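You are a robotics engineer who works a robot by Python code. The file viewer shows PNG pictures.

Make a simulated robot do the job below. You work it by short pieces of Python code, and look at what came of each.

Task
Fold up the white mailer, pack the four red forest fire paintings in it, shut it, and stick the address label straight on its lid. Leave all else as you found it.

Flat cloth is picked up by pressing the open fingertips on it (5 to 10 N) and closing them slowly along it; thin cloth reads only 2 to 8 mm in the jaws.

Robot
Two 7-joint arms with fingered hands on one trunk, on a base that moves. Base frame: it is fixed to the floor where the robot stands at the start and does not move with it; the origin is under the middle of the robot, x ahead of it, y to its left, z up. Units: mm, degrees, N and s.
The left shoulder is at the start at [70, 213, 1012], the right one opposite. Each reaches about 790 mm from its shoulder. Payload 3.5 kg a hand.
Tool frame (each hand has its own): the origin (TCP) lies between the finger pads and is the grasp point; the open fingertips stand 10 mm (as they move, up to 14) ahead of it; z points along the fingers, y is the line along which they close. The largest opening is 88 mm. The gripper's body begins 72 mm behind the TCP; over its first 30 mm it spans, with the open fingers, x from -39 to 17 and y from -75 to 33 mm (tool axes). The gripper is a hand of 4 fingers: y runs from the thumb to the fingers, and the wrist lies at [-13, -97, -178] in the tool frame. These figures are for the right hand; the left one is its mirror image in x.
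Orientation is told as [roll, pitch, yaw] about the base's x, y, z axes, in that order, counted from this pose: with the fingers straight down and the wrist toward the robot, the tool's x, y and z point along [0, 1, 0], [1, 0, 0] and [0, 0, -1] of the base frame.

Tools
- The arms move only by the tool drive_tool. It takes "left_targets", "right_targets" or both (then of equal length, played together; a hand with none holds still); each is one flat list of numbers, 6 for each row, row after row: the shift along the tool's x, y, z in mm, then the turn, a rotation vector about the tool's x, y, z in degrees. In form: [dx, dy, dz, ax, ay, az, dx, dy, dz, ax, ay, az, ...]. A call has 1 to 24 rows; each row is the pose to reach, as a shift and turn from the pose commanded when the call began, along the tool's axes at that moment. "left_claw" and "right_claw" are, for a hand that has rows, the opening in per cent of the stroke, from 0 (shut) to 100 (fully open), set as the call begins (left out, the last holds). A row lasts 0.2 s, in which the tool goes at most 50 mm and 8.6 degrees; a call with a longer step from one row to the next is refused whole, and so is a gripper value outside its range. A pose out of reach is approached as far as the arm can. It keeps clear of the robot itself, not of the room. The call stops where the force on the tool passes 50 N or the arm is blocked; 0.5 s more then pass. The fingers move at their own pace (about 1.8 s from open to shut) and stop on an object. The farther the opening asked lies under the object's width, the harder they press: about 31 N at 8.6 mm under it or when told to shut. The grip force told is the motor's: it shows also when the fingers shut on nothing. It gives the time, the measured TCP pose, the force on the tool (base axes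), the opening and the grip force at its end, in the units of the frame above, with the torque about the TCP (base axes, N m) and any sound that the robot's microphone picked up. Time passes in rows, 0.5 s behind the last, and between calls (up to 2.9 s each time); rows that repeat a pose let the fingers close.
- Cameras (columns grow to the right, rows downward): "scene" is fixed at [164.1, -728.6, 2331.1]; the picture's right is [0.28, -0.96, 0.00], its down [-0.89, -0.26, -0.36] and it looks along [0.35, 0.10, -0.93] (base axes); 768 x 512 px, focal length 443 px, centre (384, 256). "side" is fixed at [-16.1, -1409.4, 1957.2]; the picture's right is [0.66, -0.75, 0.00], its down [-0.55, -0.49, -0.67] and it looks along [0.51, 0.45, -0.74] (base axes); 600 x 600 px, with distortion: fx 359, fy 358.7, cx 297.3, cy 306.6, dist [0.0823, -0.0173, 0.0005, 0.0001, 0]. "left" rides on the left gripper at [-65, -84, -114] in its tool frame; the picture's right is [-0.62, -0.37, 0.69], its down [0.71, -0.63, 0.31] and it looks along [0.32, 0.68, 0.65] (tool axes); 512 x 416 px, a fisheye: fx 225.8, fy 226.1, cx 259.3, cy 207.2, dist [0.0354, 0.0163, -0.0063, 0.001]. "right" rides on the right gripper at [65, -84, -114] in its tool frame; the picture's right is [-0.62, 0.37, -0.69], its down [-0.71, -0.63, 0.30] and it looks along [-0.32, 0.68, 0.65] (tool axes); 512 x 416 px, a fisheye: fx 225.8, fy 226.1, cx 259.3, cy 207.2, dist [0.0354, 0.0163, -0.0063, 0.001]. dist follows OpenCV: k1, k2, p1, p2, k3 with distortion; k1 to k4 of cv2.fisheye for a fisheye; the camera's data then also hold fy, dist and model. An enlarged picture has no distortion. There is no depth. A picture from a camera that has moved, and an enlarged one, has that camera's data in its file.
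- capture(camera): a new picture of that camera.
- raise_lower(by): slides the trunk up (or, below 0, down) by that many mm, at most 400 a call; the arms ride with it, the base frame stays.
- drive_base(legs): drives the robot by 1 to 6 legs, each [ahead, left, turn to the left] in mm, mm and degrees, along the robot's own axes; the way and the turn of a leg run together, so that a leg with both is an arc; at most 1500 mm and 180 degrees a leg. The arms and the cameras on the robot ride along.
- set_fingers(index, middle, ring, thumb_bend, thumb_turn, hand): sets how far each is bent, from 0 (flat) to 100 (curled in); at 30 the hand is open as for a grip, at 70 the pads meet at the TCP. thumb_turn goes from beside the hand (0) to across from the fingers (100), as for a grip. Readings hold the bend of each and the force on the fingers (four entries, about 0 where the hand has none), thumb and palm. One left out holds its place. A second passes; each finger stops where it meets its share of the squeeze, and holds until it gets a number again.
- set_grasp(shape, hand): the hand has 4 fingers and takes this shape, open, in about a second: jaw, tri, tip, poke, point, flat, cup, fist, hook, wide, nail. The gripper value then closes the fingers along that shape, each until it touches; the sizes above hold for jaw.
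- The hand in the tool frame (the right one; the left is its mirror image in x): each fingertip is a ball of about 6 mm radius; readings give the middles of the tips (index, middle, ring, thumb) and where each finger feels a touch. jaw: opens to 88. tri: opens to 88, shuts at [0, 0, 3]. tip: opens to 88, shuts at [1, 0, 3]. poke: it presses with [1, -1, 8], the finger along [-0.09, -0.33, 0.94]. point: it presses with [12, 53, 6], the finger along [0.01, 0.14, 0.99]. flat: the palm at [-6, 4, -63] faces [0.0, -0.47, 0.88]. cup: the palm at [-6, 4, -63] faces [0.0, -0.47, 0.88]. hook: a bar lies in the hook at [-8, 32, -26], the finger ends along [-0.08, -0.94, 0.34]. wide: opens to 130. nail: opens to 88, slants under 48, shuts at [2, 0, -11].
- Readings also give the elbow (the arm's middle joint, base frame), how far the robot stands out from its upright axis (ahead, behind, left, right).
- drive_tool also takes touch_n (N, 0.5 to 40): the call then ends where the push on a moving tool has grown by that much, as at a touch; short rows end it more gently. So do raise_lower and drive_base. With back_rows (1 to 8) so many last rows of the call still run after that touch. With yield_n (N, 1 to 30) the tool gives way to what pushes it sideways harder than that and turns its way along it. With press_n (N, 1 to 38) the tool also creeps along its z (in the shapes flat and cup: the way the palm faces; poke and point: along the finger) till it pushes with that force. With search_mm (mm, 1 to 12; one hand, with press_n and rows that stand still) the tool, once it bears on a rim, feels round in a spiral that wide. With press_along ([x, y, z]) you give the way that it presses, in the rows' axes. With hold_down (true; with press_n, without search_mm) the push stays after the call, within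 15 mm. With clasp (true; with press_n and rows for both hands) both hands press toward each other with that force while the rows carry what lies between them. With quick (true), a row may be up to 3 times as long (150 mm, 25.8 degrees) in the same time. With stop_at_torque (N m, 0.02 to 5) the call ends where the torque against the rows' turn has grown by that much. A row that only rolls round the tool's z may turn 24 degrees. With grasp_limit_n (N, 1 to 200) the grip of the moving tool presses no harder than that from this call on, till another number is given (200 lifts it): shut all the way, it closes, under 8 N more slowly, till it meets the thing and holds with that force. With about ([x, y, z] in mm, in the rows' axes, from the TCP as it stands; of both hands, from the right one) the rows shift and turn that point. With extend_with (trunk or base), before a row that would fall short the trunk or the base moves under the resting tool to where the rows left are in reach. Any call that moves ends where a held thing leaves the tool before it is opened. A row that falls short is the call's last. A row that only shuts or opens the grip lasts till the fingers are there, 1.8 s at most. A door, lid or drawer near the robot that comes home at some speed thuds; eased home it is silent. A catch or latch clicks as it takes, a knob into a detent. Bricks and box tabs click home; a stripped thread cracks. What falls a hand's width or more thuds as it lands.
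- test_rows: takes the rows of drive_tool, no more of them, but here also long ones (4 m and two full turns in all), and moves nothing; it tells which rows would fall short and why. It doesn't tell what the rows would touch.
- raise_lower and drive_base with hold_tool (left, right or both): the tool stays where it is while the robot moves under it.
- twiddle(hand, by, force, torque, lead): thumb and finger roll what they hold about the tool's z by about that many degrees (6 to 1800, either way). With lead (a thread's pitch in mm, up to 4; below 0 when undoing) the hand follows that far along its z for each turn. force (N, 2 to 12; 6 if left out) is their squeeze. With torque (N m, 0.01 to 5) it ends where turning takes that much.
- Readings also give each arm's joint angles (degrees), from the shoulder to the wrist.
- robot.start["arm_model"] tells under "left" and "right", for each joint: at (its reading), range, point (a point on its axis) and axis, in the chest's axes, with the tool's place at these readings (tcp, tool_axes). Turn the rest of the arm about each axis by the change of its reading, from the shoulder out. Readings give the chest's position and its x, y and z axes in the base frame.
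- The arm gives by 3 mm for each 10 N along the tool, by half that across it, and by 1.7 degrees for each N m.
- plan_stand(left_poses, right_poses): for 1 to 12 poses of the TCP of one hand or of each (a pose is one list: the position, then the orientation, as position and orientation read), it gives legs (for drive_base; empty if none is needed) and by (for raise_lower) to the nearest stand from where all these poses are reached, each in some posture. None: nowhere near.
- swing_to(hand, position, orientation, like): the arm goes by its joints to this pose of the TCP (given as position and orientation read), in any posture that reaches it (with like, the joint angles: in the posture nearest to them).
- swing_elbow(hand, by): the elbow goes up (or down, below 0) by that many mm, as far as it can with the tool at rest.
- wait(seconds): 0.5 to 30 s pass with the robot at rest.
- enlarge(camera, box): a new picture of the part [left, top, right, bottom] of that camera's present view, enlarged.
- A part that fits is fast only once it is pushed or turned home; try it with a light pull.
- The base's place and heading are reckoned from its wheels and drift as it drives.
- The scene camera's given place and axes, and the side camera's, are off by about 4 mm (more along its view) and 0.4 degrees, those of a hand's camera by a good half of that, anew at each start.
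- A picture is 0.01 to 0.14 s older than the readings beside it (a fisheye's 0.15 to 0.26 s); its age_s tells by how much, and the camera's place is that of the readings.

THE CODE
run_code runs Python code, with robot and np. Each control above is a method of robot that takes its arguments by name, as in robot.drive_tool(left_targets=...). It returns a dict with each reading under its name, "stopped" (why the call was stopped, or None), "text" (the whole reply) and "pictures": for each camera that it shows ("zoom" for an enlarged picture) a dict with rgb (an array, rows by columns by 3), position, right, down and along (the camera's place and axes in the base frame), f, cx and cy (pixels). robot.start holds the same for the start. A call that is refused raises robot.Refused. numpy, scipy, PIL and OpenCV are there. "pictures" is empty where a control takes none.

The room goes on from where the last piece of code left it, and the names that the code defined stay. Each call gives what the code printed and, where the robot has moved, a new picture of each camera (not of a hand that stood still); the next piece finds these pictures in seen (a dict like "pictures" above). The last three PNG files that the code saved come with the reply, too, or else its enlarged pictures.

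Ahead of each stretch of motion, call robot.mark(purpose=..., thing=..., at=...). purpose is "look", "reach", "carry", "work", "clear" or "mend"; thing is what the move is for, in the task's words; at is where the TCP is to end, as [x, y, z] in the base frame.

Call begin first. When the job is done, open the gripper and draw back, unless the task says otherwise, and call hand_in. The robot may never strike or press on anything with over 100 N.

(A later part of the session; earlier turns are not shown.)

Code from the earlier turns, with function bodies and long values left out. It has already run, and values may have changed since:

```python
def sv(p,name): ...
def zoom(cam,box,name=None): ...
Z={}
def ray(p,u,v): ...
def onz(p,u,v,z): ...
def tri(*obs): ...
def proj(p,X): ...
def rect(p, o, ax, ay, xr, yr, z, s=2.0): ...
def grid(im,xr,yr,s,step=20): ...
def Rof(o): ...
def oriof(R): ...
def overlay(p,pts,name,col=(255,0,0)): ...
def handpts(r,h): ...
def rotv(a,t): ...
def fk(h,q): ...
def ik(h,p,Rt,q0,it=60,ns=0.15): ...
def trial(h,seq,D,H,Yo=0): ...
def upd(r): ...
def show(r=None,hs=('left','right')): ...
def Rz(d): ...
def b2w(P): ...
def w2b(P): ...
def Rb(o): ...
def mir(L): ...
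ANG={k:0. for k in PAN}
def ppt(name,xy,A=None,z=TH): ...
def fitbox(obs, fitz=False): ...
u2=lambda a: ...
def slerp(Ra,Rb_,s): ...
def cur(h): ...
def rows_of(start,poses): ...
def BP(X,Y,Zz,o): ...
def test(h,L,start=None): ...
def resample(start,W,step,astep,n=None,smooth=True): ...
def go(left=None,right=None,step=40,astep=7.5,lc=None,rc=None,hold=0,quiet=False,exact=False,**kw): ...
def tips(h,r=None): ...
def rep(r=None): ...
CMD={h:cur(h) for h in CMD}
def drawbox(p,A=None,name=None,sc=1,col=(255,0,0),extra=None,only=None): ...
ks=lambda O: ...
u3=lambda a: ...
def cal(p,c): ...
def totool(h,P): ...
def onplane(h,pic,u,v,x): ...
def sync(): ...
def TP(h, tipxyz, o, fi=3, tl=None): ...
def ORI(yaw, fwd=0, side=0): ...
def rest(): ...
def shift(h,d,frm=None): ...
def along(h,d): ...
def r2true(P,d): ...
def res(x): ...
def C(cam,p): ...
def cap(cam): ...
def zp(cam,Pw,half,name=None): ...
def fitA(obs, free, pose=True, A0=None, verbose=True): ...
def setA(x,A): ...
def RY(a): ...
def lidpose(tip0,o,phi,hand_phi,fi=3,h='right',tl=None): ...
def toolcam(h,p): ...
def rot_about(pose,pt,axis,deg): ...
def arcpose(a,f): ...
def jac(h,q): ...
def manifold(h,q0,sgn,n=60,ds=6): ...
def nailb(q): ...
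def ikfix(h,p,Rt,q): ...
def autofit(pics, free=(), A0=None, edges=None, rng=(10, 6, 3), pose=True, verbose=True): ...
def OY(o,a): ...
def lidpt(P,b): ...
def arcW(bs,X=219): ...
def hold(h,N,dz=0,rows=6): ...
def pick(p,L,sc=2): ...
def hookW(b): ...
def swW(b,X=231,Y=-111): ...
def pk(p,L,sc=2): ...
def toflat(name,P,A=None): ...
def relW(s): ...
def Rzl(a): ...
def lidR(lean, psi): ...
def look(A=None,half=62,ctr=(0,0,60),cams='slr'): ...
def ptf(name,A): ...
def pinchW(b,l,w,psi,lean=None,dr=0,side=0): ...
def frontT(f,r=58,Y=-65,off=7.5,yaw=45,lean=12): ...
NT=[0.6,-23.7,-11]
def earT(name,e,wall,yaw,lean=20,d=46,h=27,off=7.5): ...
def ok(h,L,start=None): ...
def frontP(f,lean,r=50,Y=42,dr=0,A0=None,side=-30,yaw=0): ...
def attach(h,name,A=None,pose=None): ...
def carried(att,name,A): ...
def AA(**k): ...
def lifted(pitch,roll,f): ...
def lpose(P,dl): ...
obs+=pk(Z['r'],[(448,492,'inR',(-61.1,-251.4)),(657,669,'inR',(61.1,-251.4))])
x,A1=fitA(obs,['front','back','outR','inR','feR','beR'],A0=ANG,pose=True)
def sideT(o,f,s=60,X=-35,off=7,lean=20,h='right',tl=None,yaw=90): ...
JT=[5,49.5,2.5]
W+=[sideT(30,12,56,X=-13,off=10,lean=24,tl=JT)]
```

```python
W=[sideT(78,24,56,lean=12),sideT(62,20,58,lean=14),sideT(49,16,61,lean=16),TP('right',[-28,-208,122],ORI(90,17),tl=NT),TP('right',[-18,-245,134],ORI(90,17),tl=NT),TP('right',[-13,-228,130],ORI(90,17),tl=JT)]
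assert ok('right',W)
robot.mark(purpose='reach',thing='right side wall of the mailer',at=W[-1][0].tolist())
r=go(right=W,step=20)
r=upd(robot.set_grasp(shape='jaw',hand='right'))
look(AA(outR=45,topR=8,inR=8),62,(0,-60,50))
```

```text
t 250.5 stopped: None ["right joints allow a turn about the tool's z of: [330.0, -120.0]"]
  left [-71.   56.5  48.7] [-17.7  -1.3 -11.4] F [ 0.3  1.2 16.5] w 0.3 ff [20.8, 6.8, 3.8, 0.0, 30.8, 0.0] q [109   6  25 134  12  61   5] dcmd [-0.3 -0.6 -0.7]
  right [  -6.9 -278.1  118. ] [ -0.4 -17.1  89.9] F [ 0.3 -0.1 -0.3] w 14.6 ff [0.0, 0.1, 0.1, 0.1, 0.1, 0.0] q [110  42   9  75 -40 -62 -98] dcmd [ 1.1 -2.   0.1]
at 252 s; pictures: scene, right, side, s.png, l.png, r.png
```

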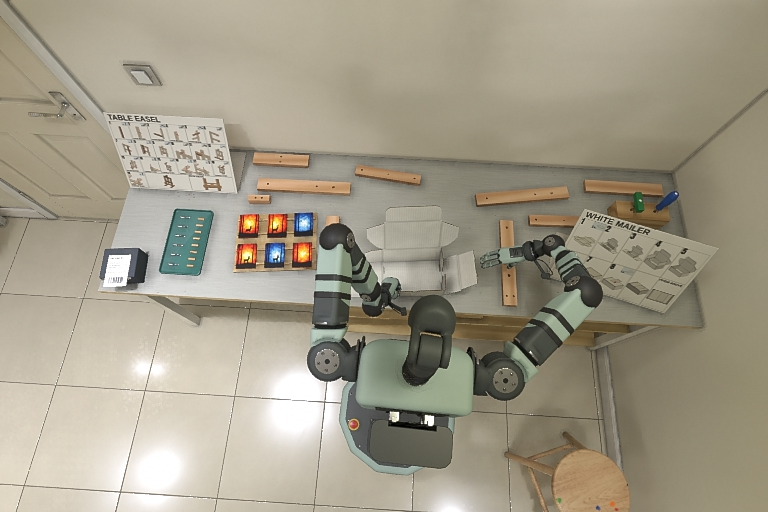

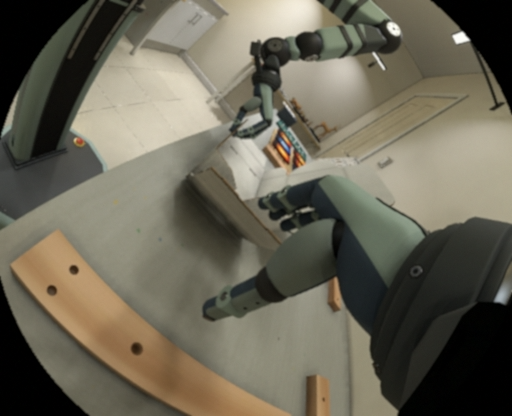

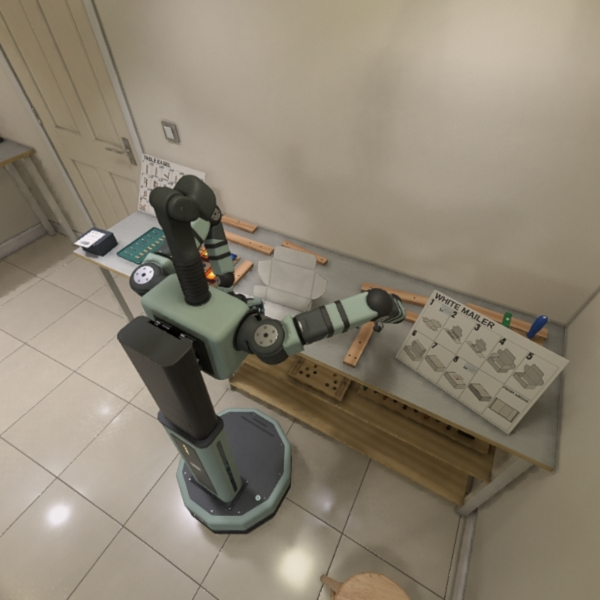

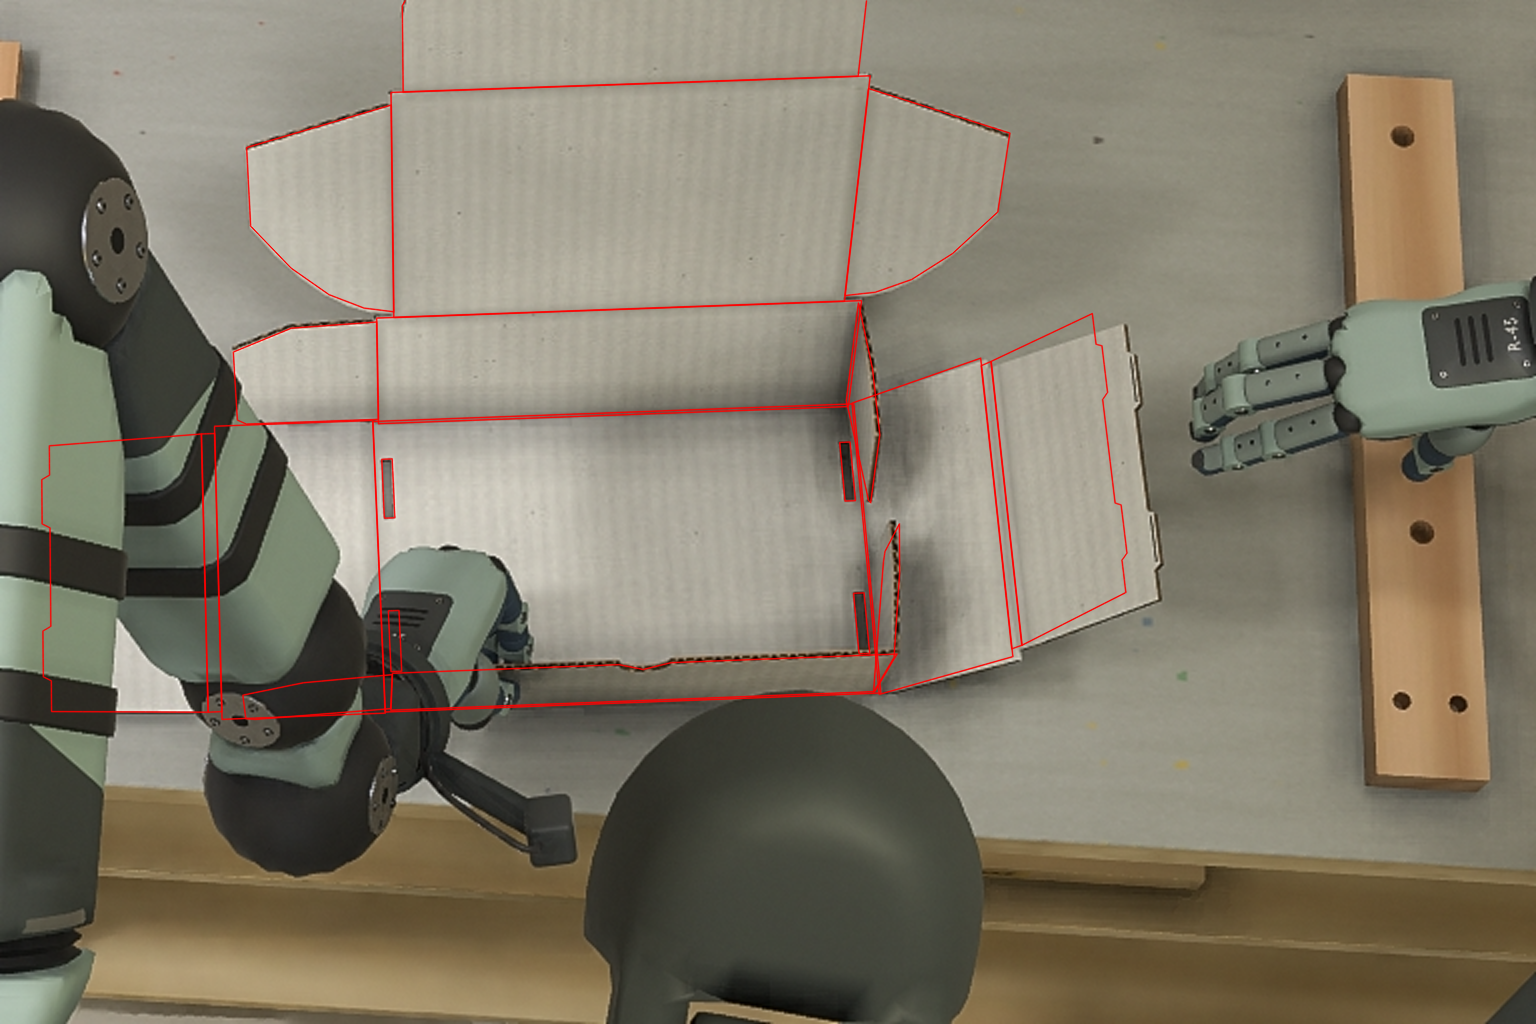

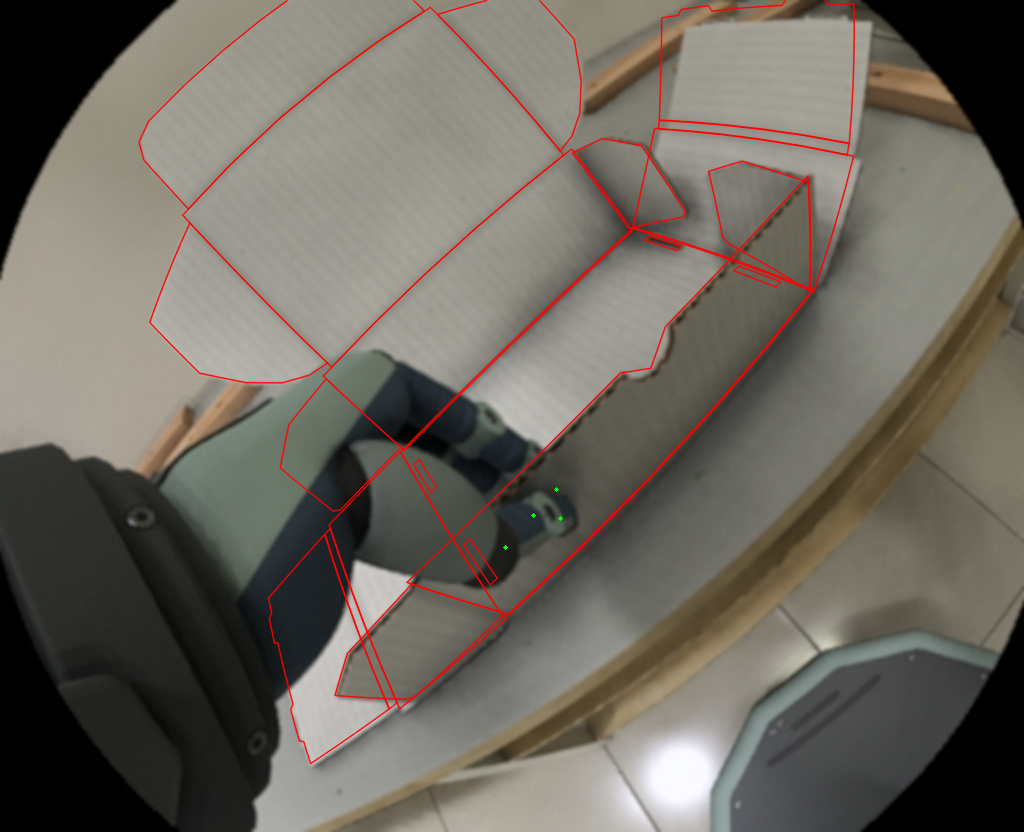

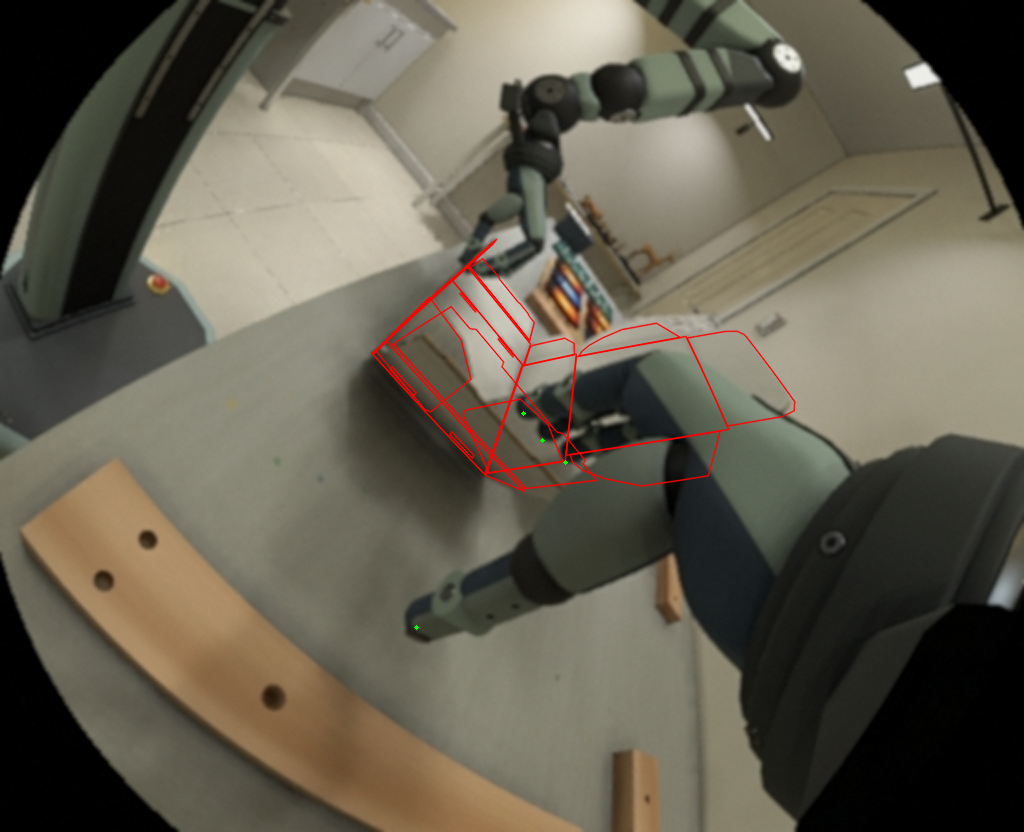

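```python
def sideJ(o,f,s,lean,off=7,h='right',X=-13,tl=None): return sideT(o,f,s,X=X,off=off,lean=lean,h=h,tl=tl if tl is not None else [5 if h=='right' else -5,49.5,2.5])
W=[TP('right',[-13,-229,102],ORI(90,25),tl=JT),sideJ(40,7,57,28,off=10)]
W2=[sideJ(50,12,56,26),sideJ(62,19,56,22),sideJ(76,26,55,18),sideJ(88,36,54,14),sideJ(89,55,54,9),sideJ(89,75,54,4),sideJ(88,96,53,0)]
for w in W+W2: print(w2b(w[0]+w[1]@JT),w2b(w[0]+w[1]@[0,-57,0]))
assert ok('right',W+W2)
robot.mark(purpose='work',thing='right side wall of the mailer',at=W2[-1][0].tolist())
r=go(right=W+W2,step=15,astep=5)
print(tips('right'))
look(AA(outR=88,topR=48,inR=48,feR=90,beR=90),45,(0,-60,50))
```

```text
[ -13. -229.  102.] [  -8.  -326.6   59.3]
[ -13.  -212.    85.3] [  -8.  -307.2   37.5]
[ -13.  -188.6  106.1] [  -8.  -285.4   61.7]
[ -13.  -158.1  123.1] [  -8.  -257.8   85.5]
[ -13.  -120.   130.6] [  -8.  -222.1  100.1]
[-13.  -83.9 125.8] [  -8.  -187.8  102.5]
[-13.  -66.4 114.2] [  -8. -172.  100.]
[-13.  -55.1  97.9] [  -8.  -161.6   92.9]
[-13.  -52.3  78.8] [  -8.  -158.8   81.3]
t 255.7 stopped: None ["right joints allow a turn about the tool's z of: [310.0, -100.0]"]
  left [-71.4  56.8  48.6] [-18.   -1.2 -11.4] F [-0.7  0.8 17.7] w 0.3 ff [20.2, 5.7, 4.0, 0.0, 29.7, 0.1] q [109   6  25 134  12  61   5] dcmd [-0.7 -0.2 -0.8]
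  right [  -6.7 -102.9   84.6] [-0.1 -0.3 89.6] F [ 1.  -2.1  4.1] w 82.3 ff [0.1, 3.7, 0.1, 0.1, 0.1, 0.1] q [117  14  13  99 -20 -26 -95] dcmd [ 1.3 -1.1  3.3]
[[ -11.2  -55.3   82.6]
 [   2.8  -50.2   82.1]
 [  16.6  -53.3   84.6]
 [  -7.3 -153.    84.1]]
at 256 s; pictures: scene, right, side, s.png, l.png, r.png
```

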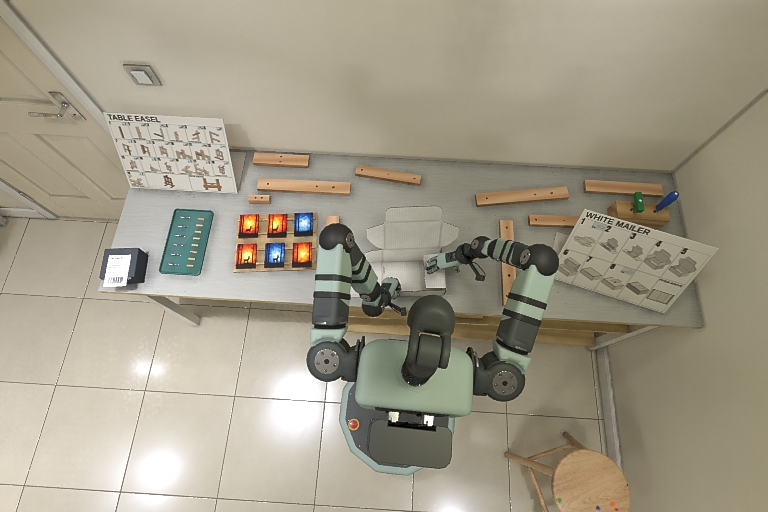

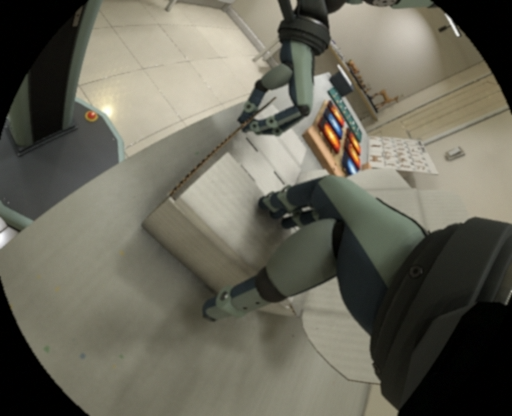

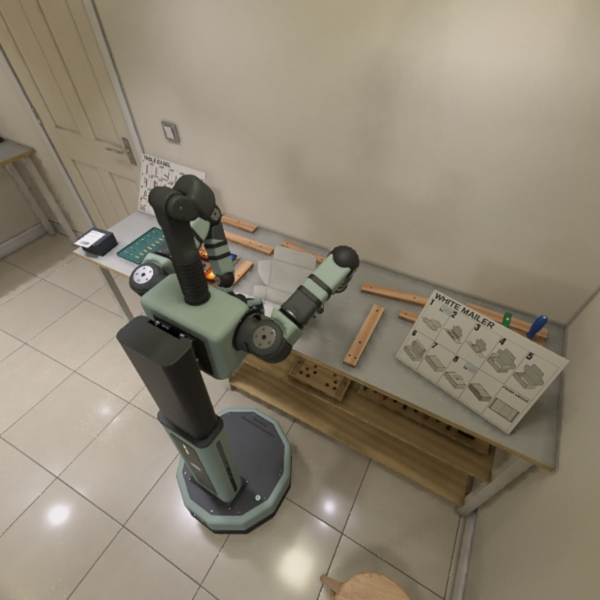

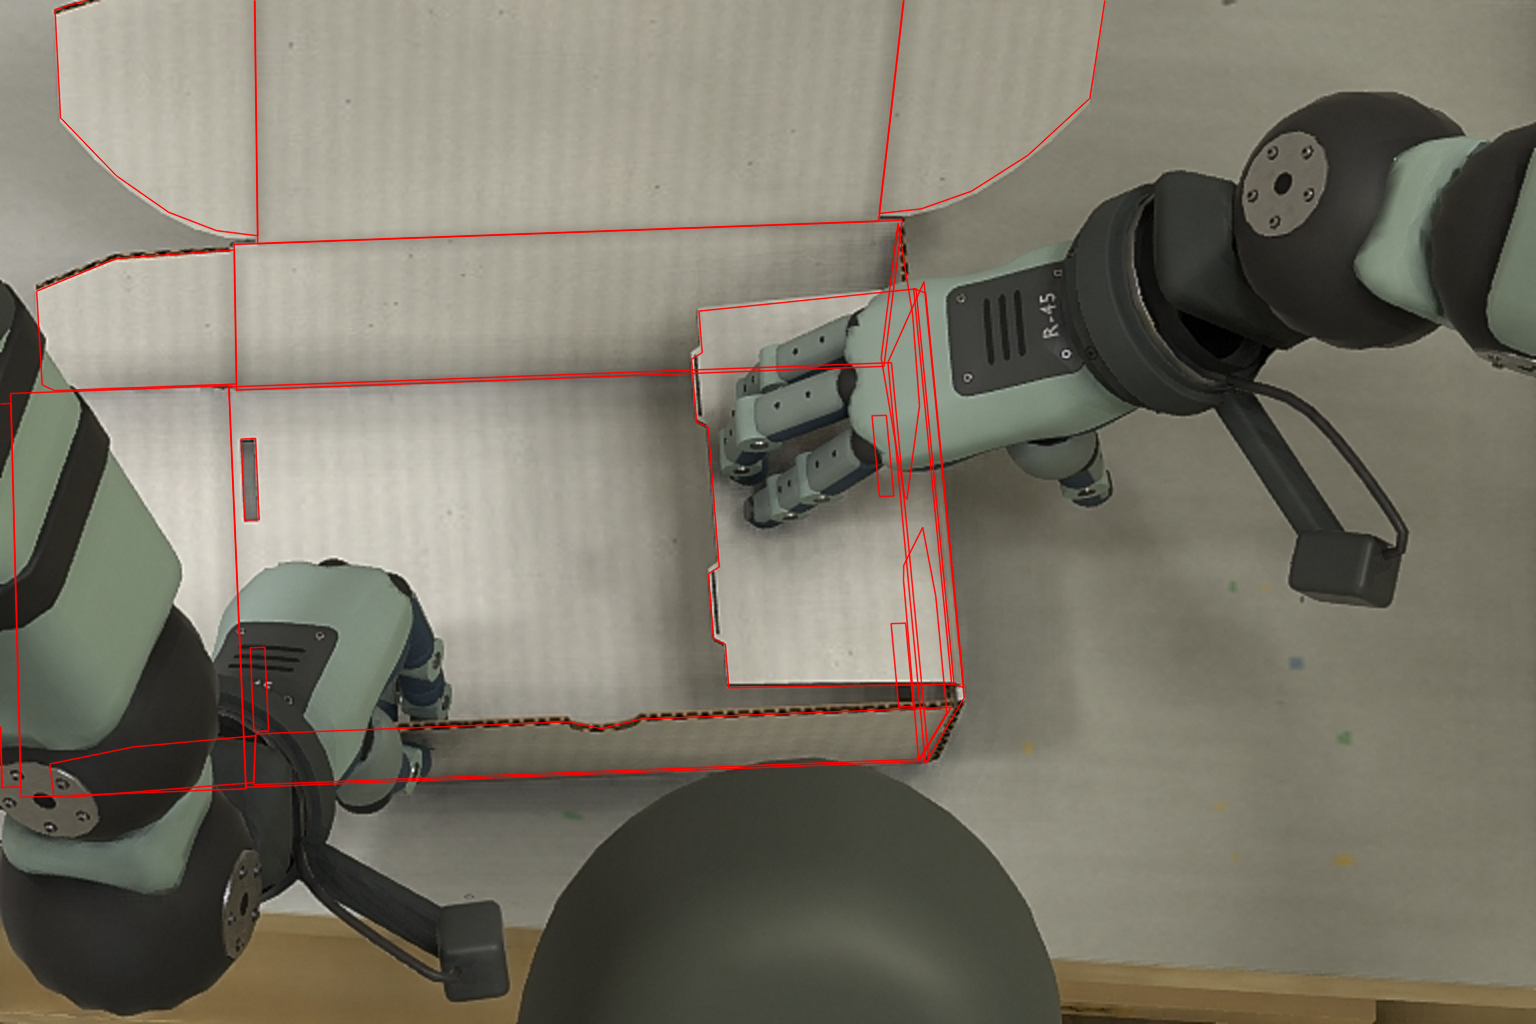

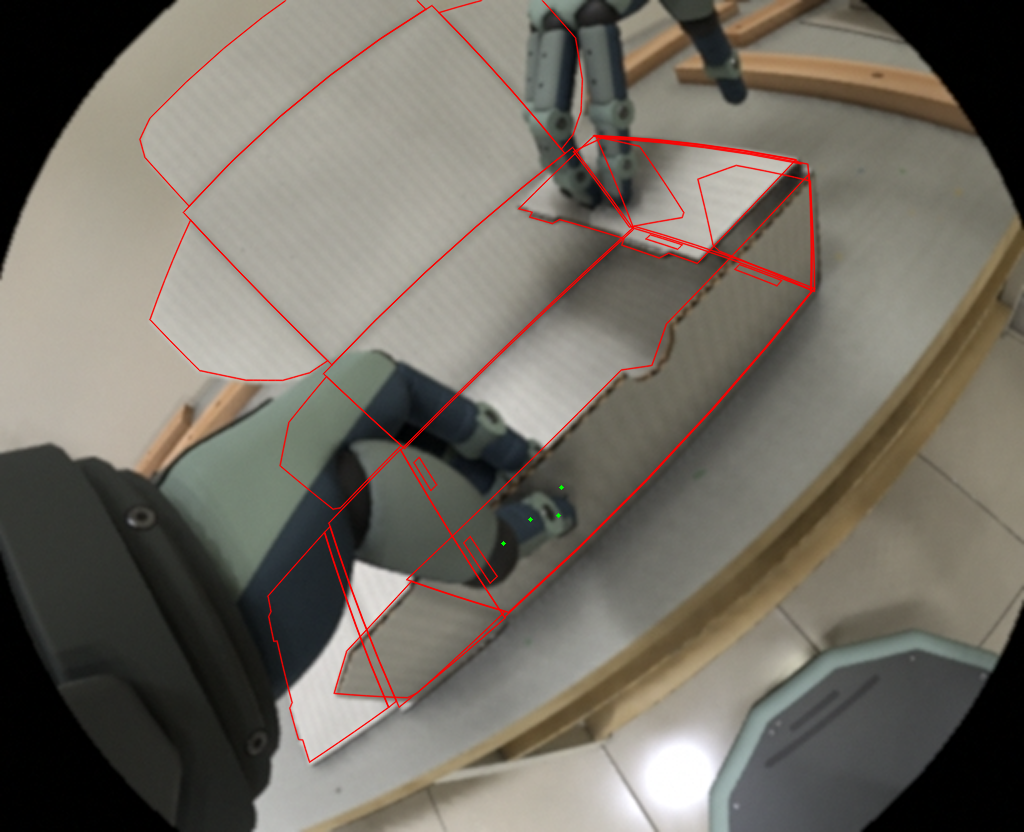

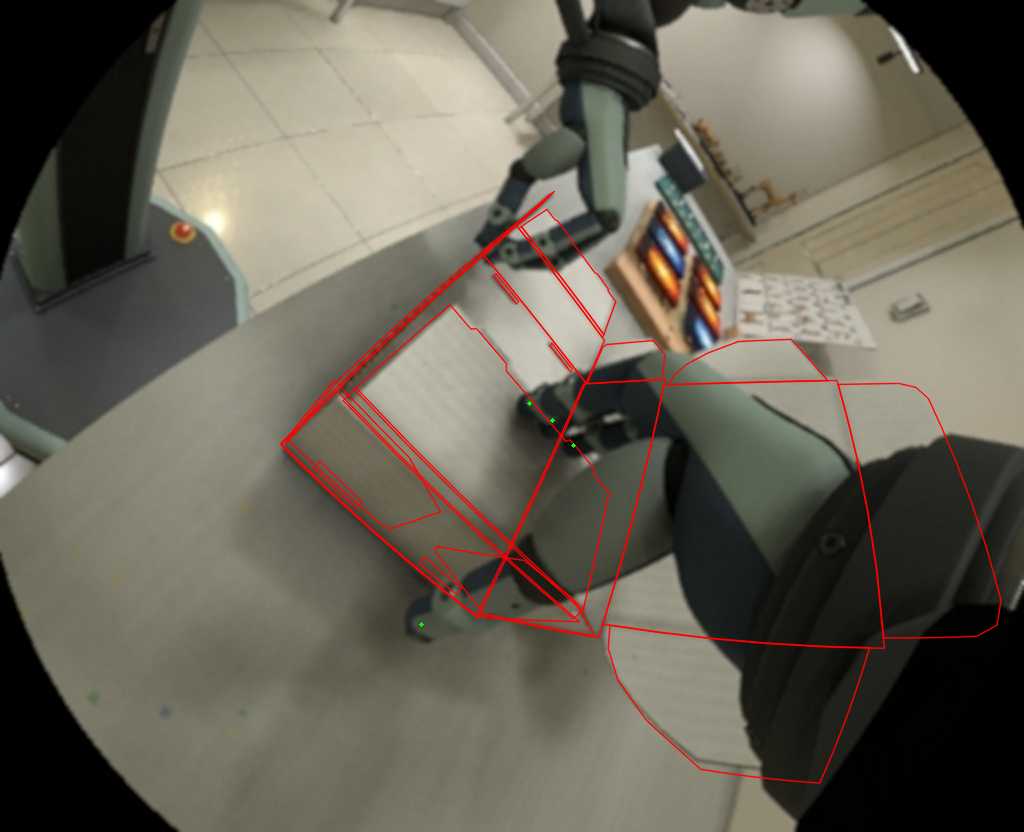

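```python
W2=[sideJ(88,112,51,0,off=5),sideJ(88,130,51,0,off=4)]
for w in W2: print(w2b(w[0]+w[1]@JT),w2b(w[0]))
assert ok('right',W2)
r=go(right=W2,step=7,touch_n=9)
print(tips('right'))
look(AA(outR=88,topR=64,inR=64,feR=90,beR=90),45,(0,-60,50))
```

```text
[-13.  -55.4  62.2] [  -8.  -104.9   64.7]
[-13.  -62.   45.9] [  -8.  -111.5   48.4]
t 257.0 stopped: stopped in row 3 (right hand): the force on the tool changed by as much as was asked; the commanded pose now lies on the row's line, as far along as the tool got ["right joints allow a turn about the tool's z of: [310.0, -100.0]", "stopped in row 3 (right hand): the force on the tool changed by as much as was asked; the commanded pose now lies on the row's line, as far along as the tool got"]
  left [-71.3  56.9  48.6] [-18.   -1.2 -11.4] F [-1.2 -0.2 17.1] w 0.3 ff [19.8, 5.5, 4.3, 0.0, 29.6, 0.1] q [109   6  25 134  12  61   5] dcmd [-0.6 -0.2 -0.8]
  right [  -6.3 -102.9   78.3] [-0.1 -0.9 90. ] F [-0.6 -0.2  5.4] w 83.2 ff [0.0, 5.1, 0.0, 0.1, 0.1, 0.0] q [116  14  13  98 -21 -26 -96] dcmd [0. 0. 0.]
[[ -11.   -53.4   77.6]
 [   2.8  -52.    76. ]
 [  16.7  -53.2   78.8]
 [  -6.5 -153.    77.2]]
at 257 s; pictures: scene, right, side, s.png, l.png, r.png
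```

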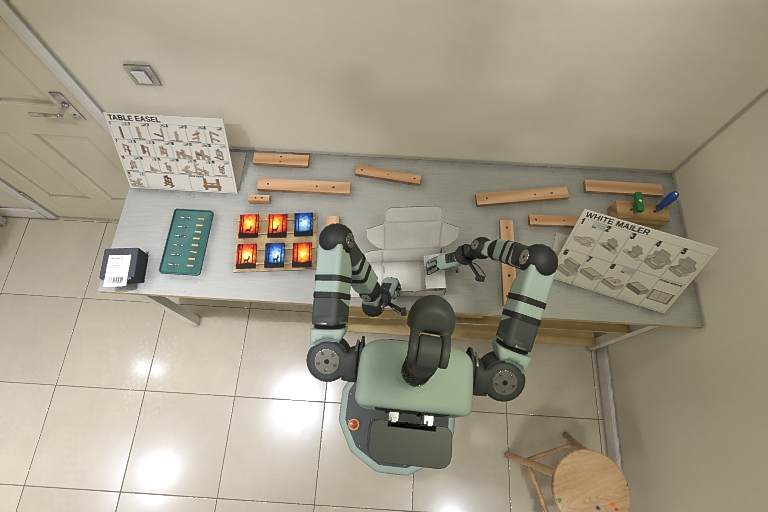

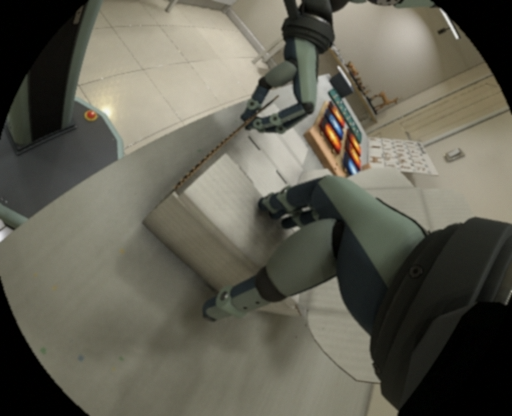

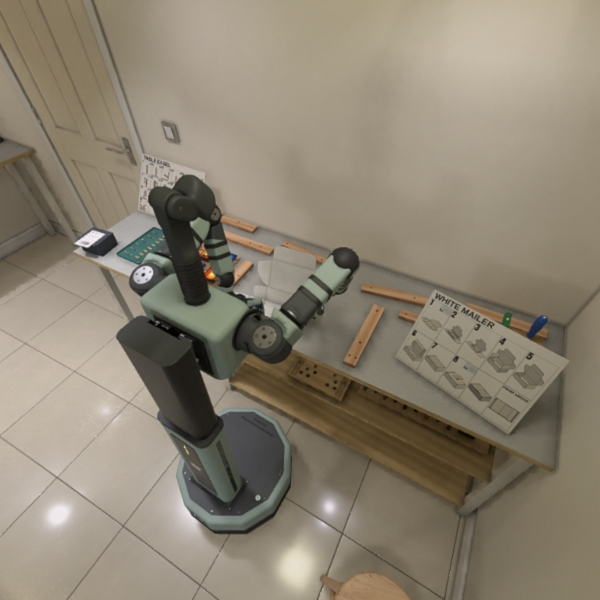

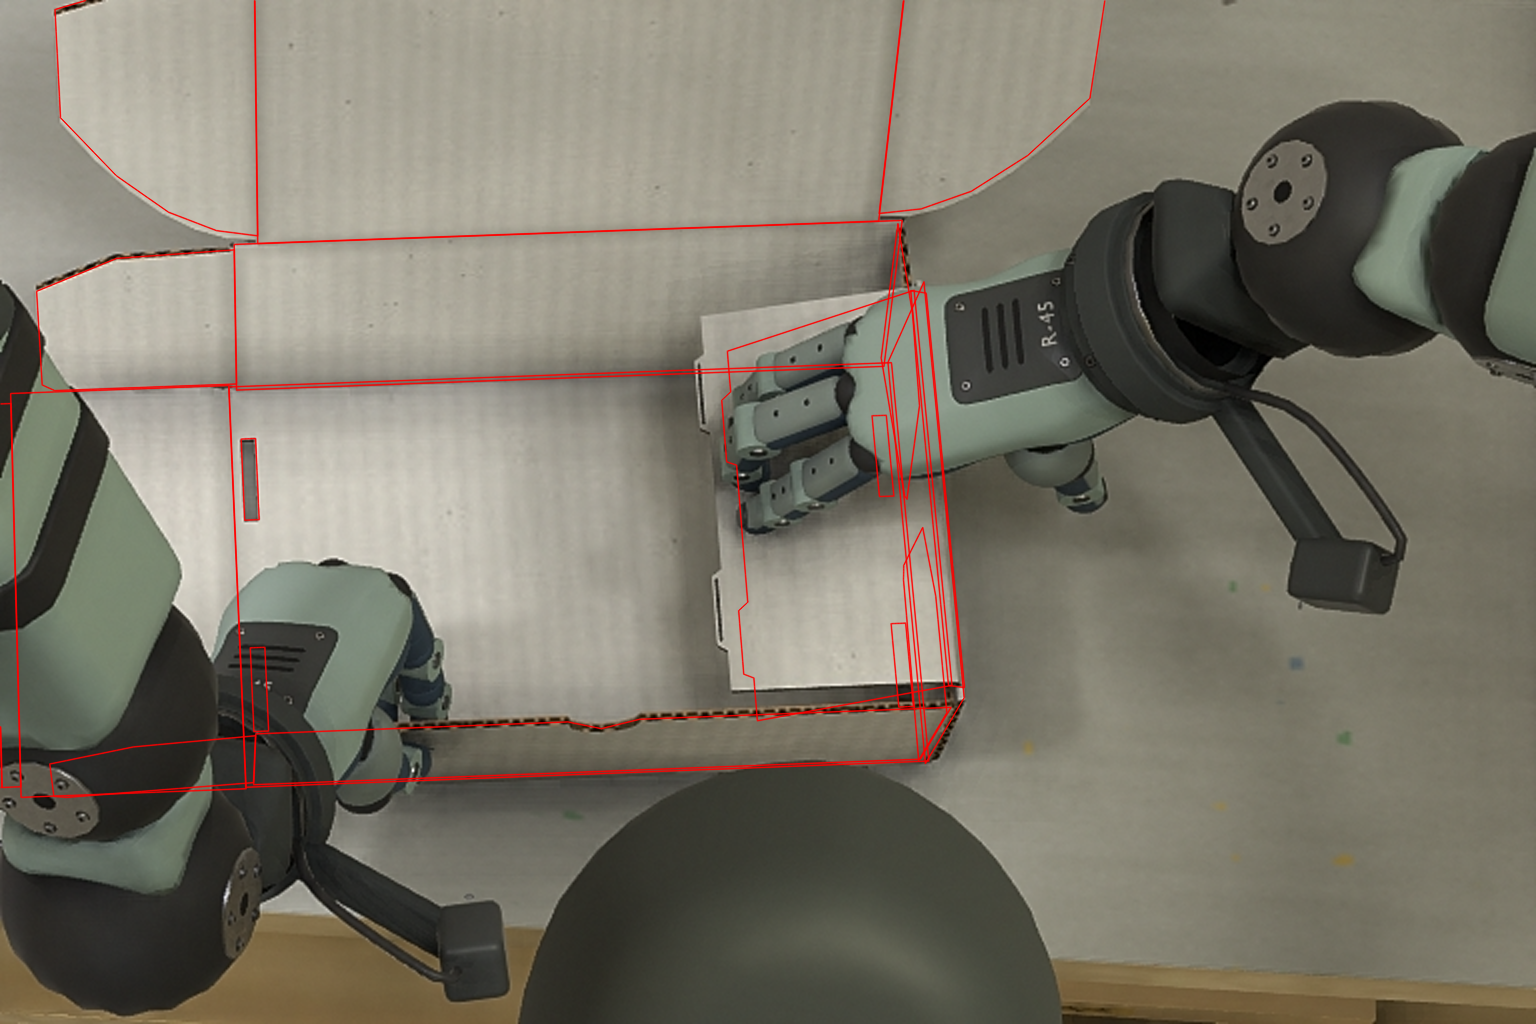

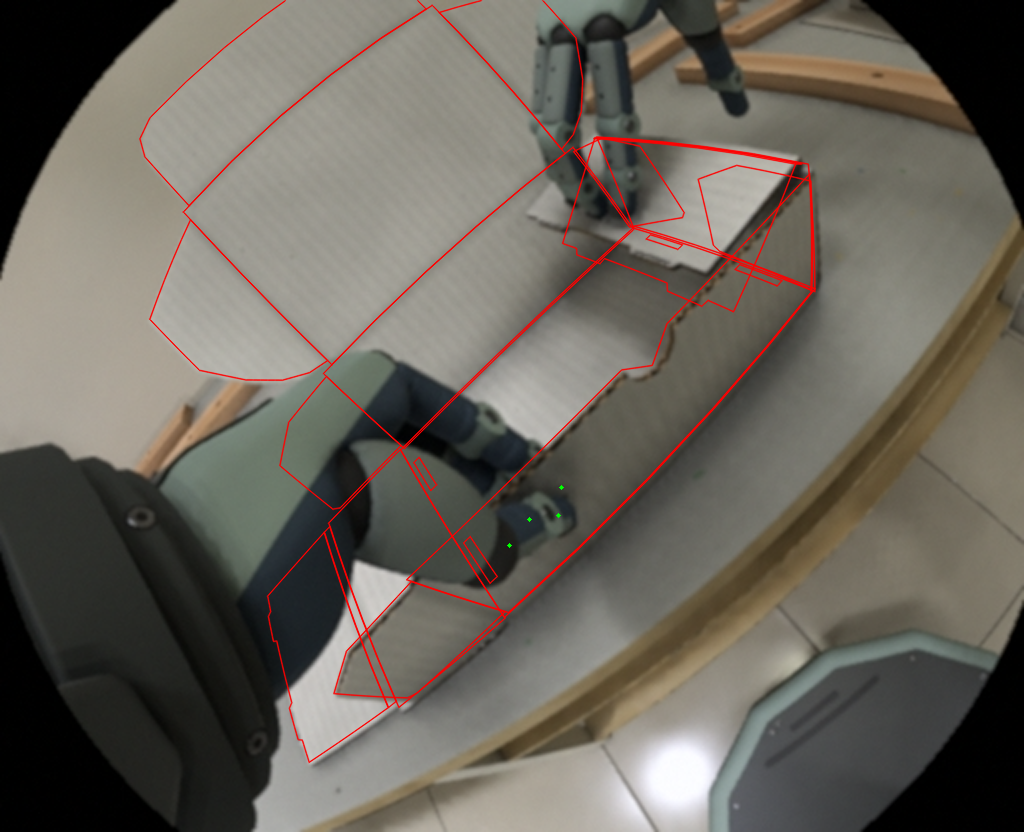

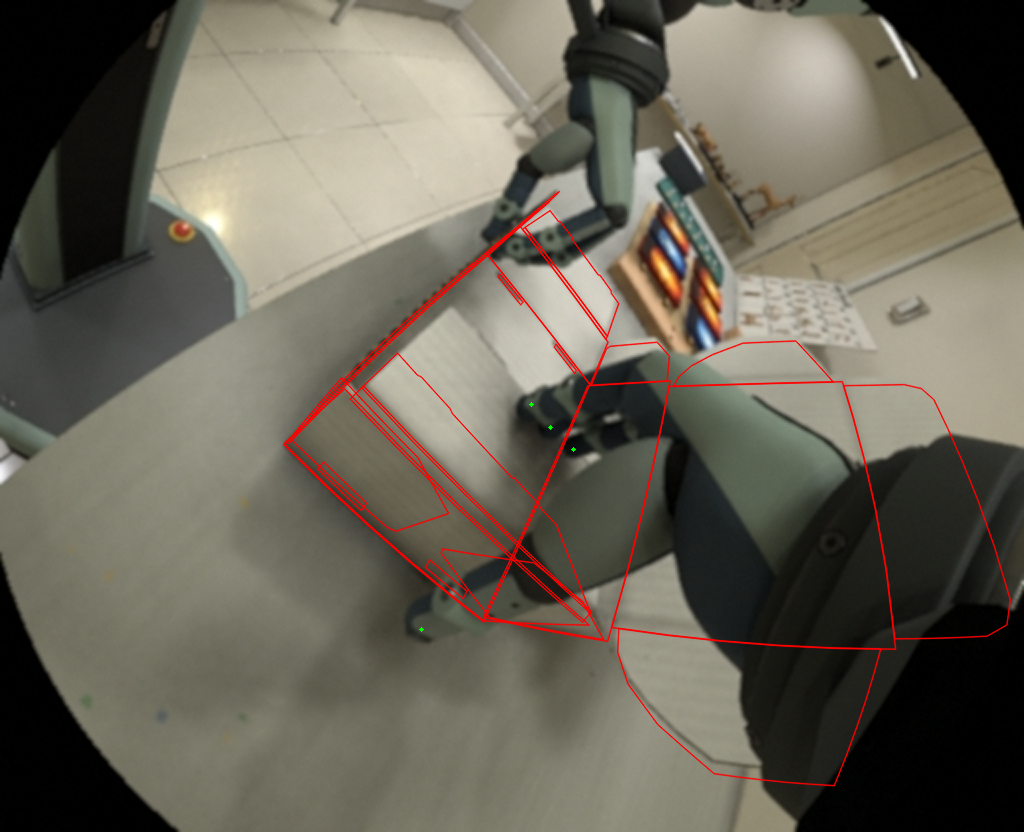

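```python
def wingT(b,l,off=7.5,X=230,Y=-114,w=10):
    A=AA(back=b,lid=l,wingR=w);ab=b+l;s1=np.clip((ab-47)/70,0,1);s2=np.clip((ab-80)/80,0,1)
    return TP('right',ppt('wingR',[X,Y],A,-off)[0],ORI(18+55*s2,-26*(1-s1),0),tl=JT)
W=[sideJ(88,85,53,2),sideJ(80,68,54,6),sideJ(64,58,56,10),sideJ(44,50,60,12),TP('right',[0,-182,135],ORI(80,8),tl=JT),TP('right',[50,-175,190],ORI(55,-4),tl=JT),TP('right',[130,-140,205],ORI(28,-14),tl=JT),wingT(69,-1,off=16,X=255),wingT(69,-1,off=14)]
W2=[wingT(76,4),wingT(85,10),wingT(92,18),wingT(92,30),wingT(92,43)]
for w in W+W2: print(w2b(w[0]+w[1]@JT),w2b(w[0]+w[1]@[0,-50,1]),w2b(w[0]+w[1]@[-13,-97,-178]))
print(ok('right',W+W2))
```

```text
[-13.  -54.3  89.4] [  -8.  -153.8   87.4] [   5.  -207.   264.6]
[-13.  -75.2 110.4] [  -8.  -174.3  101.5] [   5.  -239.7  274.6]
[ -13.  -114.3  121.5] [  -8.  -212.5  105.7] [   5.  -289.9  273.8]
[ -13.  -163.1  115.9] [  -8.  -260.7   96.7] [   5.  -343.9  262. ]
[  -0. -182.  135.] [ -12.2 -280.1  122.6] [ -11.8 -352.7  293.4]
[  50. -175.  190.] [  -2.8 -259.1  198.4] [ -11.9 -294.7  380.3]
[ 130. -140.  205.] [  47.4 -189.6  230.5] [  51.5 -202.1  415.6]
[ 149.2 -116.7  170.5] [  61.3 -150.5  203. ] [  76.  -159.4  387.7]
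[ 138.  -116.4  148.1] [  50.1 -150.2  180.6] [  64.8 -159.1  365.3]
[ 105.4 -115.2  159.5] [  15.4 -149.7  184.6] [  16.5 -163.1  369.7]
[  70.3 -115.2  163.8] [ -13.9 -166.2  179.5] [ -26.3 -187.7  363.3]
[  37.5 -115.2  160.1] [ -37.  -181.1  166.1] [ -59.2 -215.5  347.1]
[  19.3 -115.2  152.5] [ -45.1 -191.3  154. ] [ -67.7 -234.5  333. ]
[   1.8 -115.2  140.2] [ -50.  -200.3  141.7] [ -65.7 -246.5  320.7]
True
at 257 s; pictures: scene, side
```

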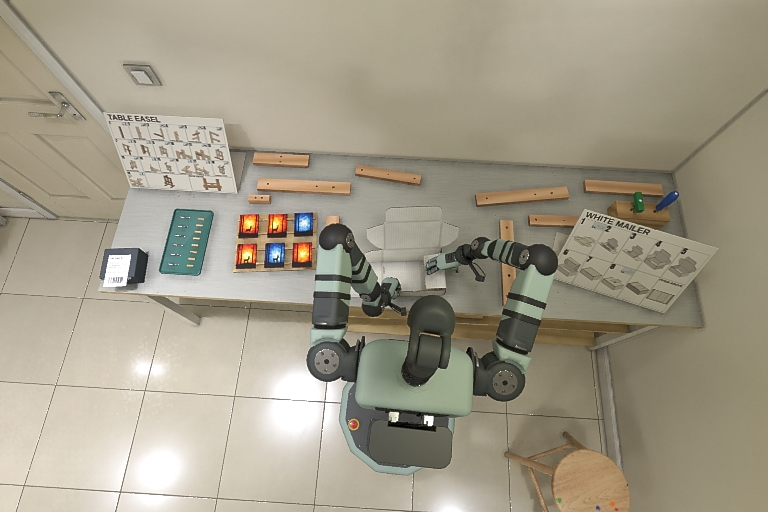

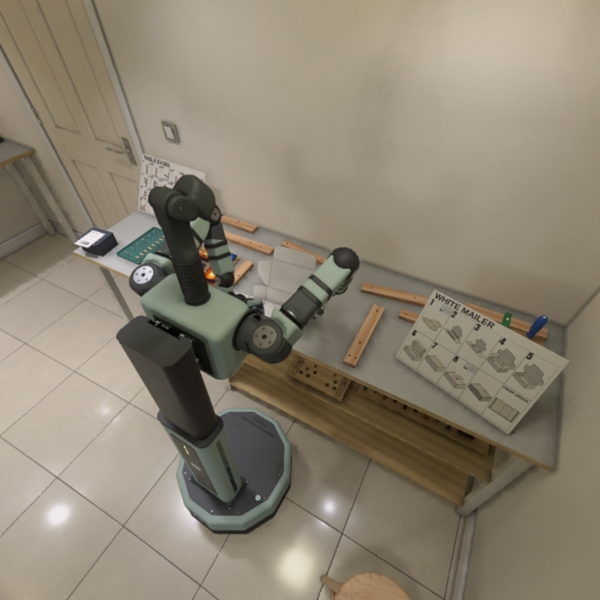

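```python
robot.mark(purpose='mend',thing='back wall of the mailer (stand it upright)',at=W[-1][0].tolist())
r=go(right=W,step=28)
look(AA(outR=43,topR=25,inR=25),55,(10,-50,60))
```

```text
t 260.9 stopped: None ["right joints allow a turn about the tool's z of: [60.0, -70.0]"]
  left [-71.1  56.8  48.3] [-17.8  -1.3 -11.3] F [-0.8 -0.8 16.8] w 0.3 ff [21.5, 5.9, 2.2, 0.0, 29.5, 0.0] q [109   6  25 134  12  61   5] dcmd [-0.4 -0.2 -1.1]
  right [  95.7 -135.4  162.7] [-1.  18.4 17.4] F [-0.  -0.1  0.8] w 81.9 ff [0.1, 0.0, 0.0, 0.0, 0.1, 0.0] q [128   2  19  89  13 -22 -25] dcmd [ 0.1  0.  -3.2]
at 262 s; pictures: scene, right, side, s.png, l.png, r.png
```

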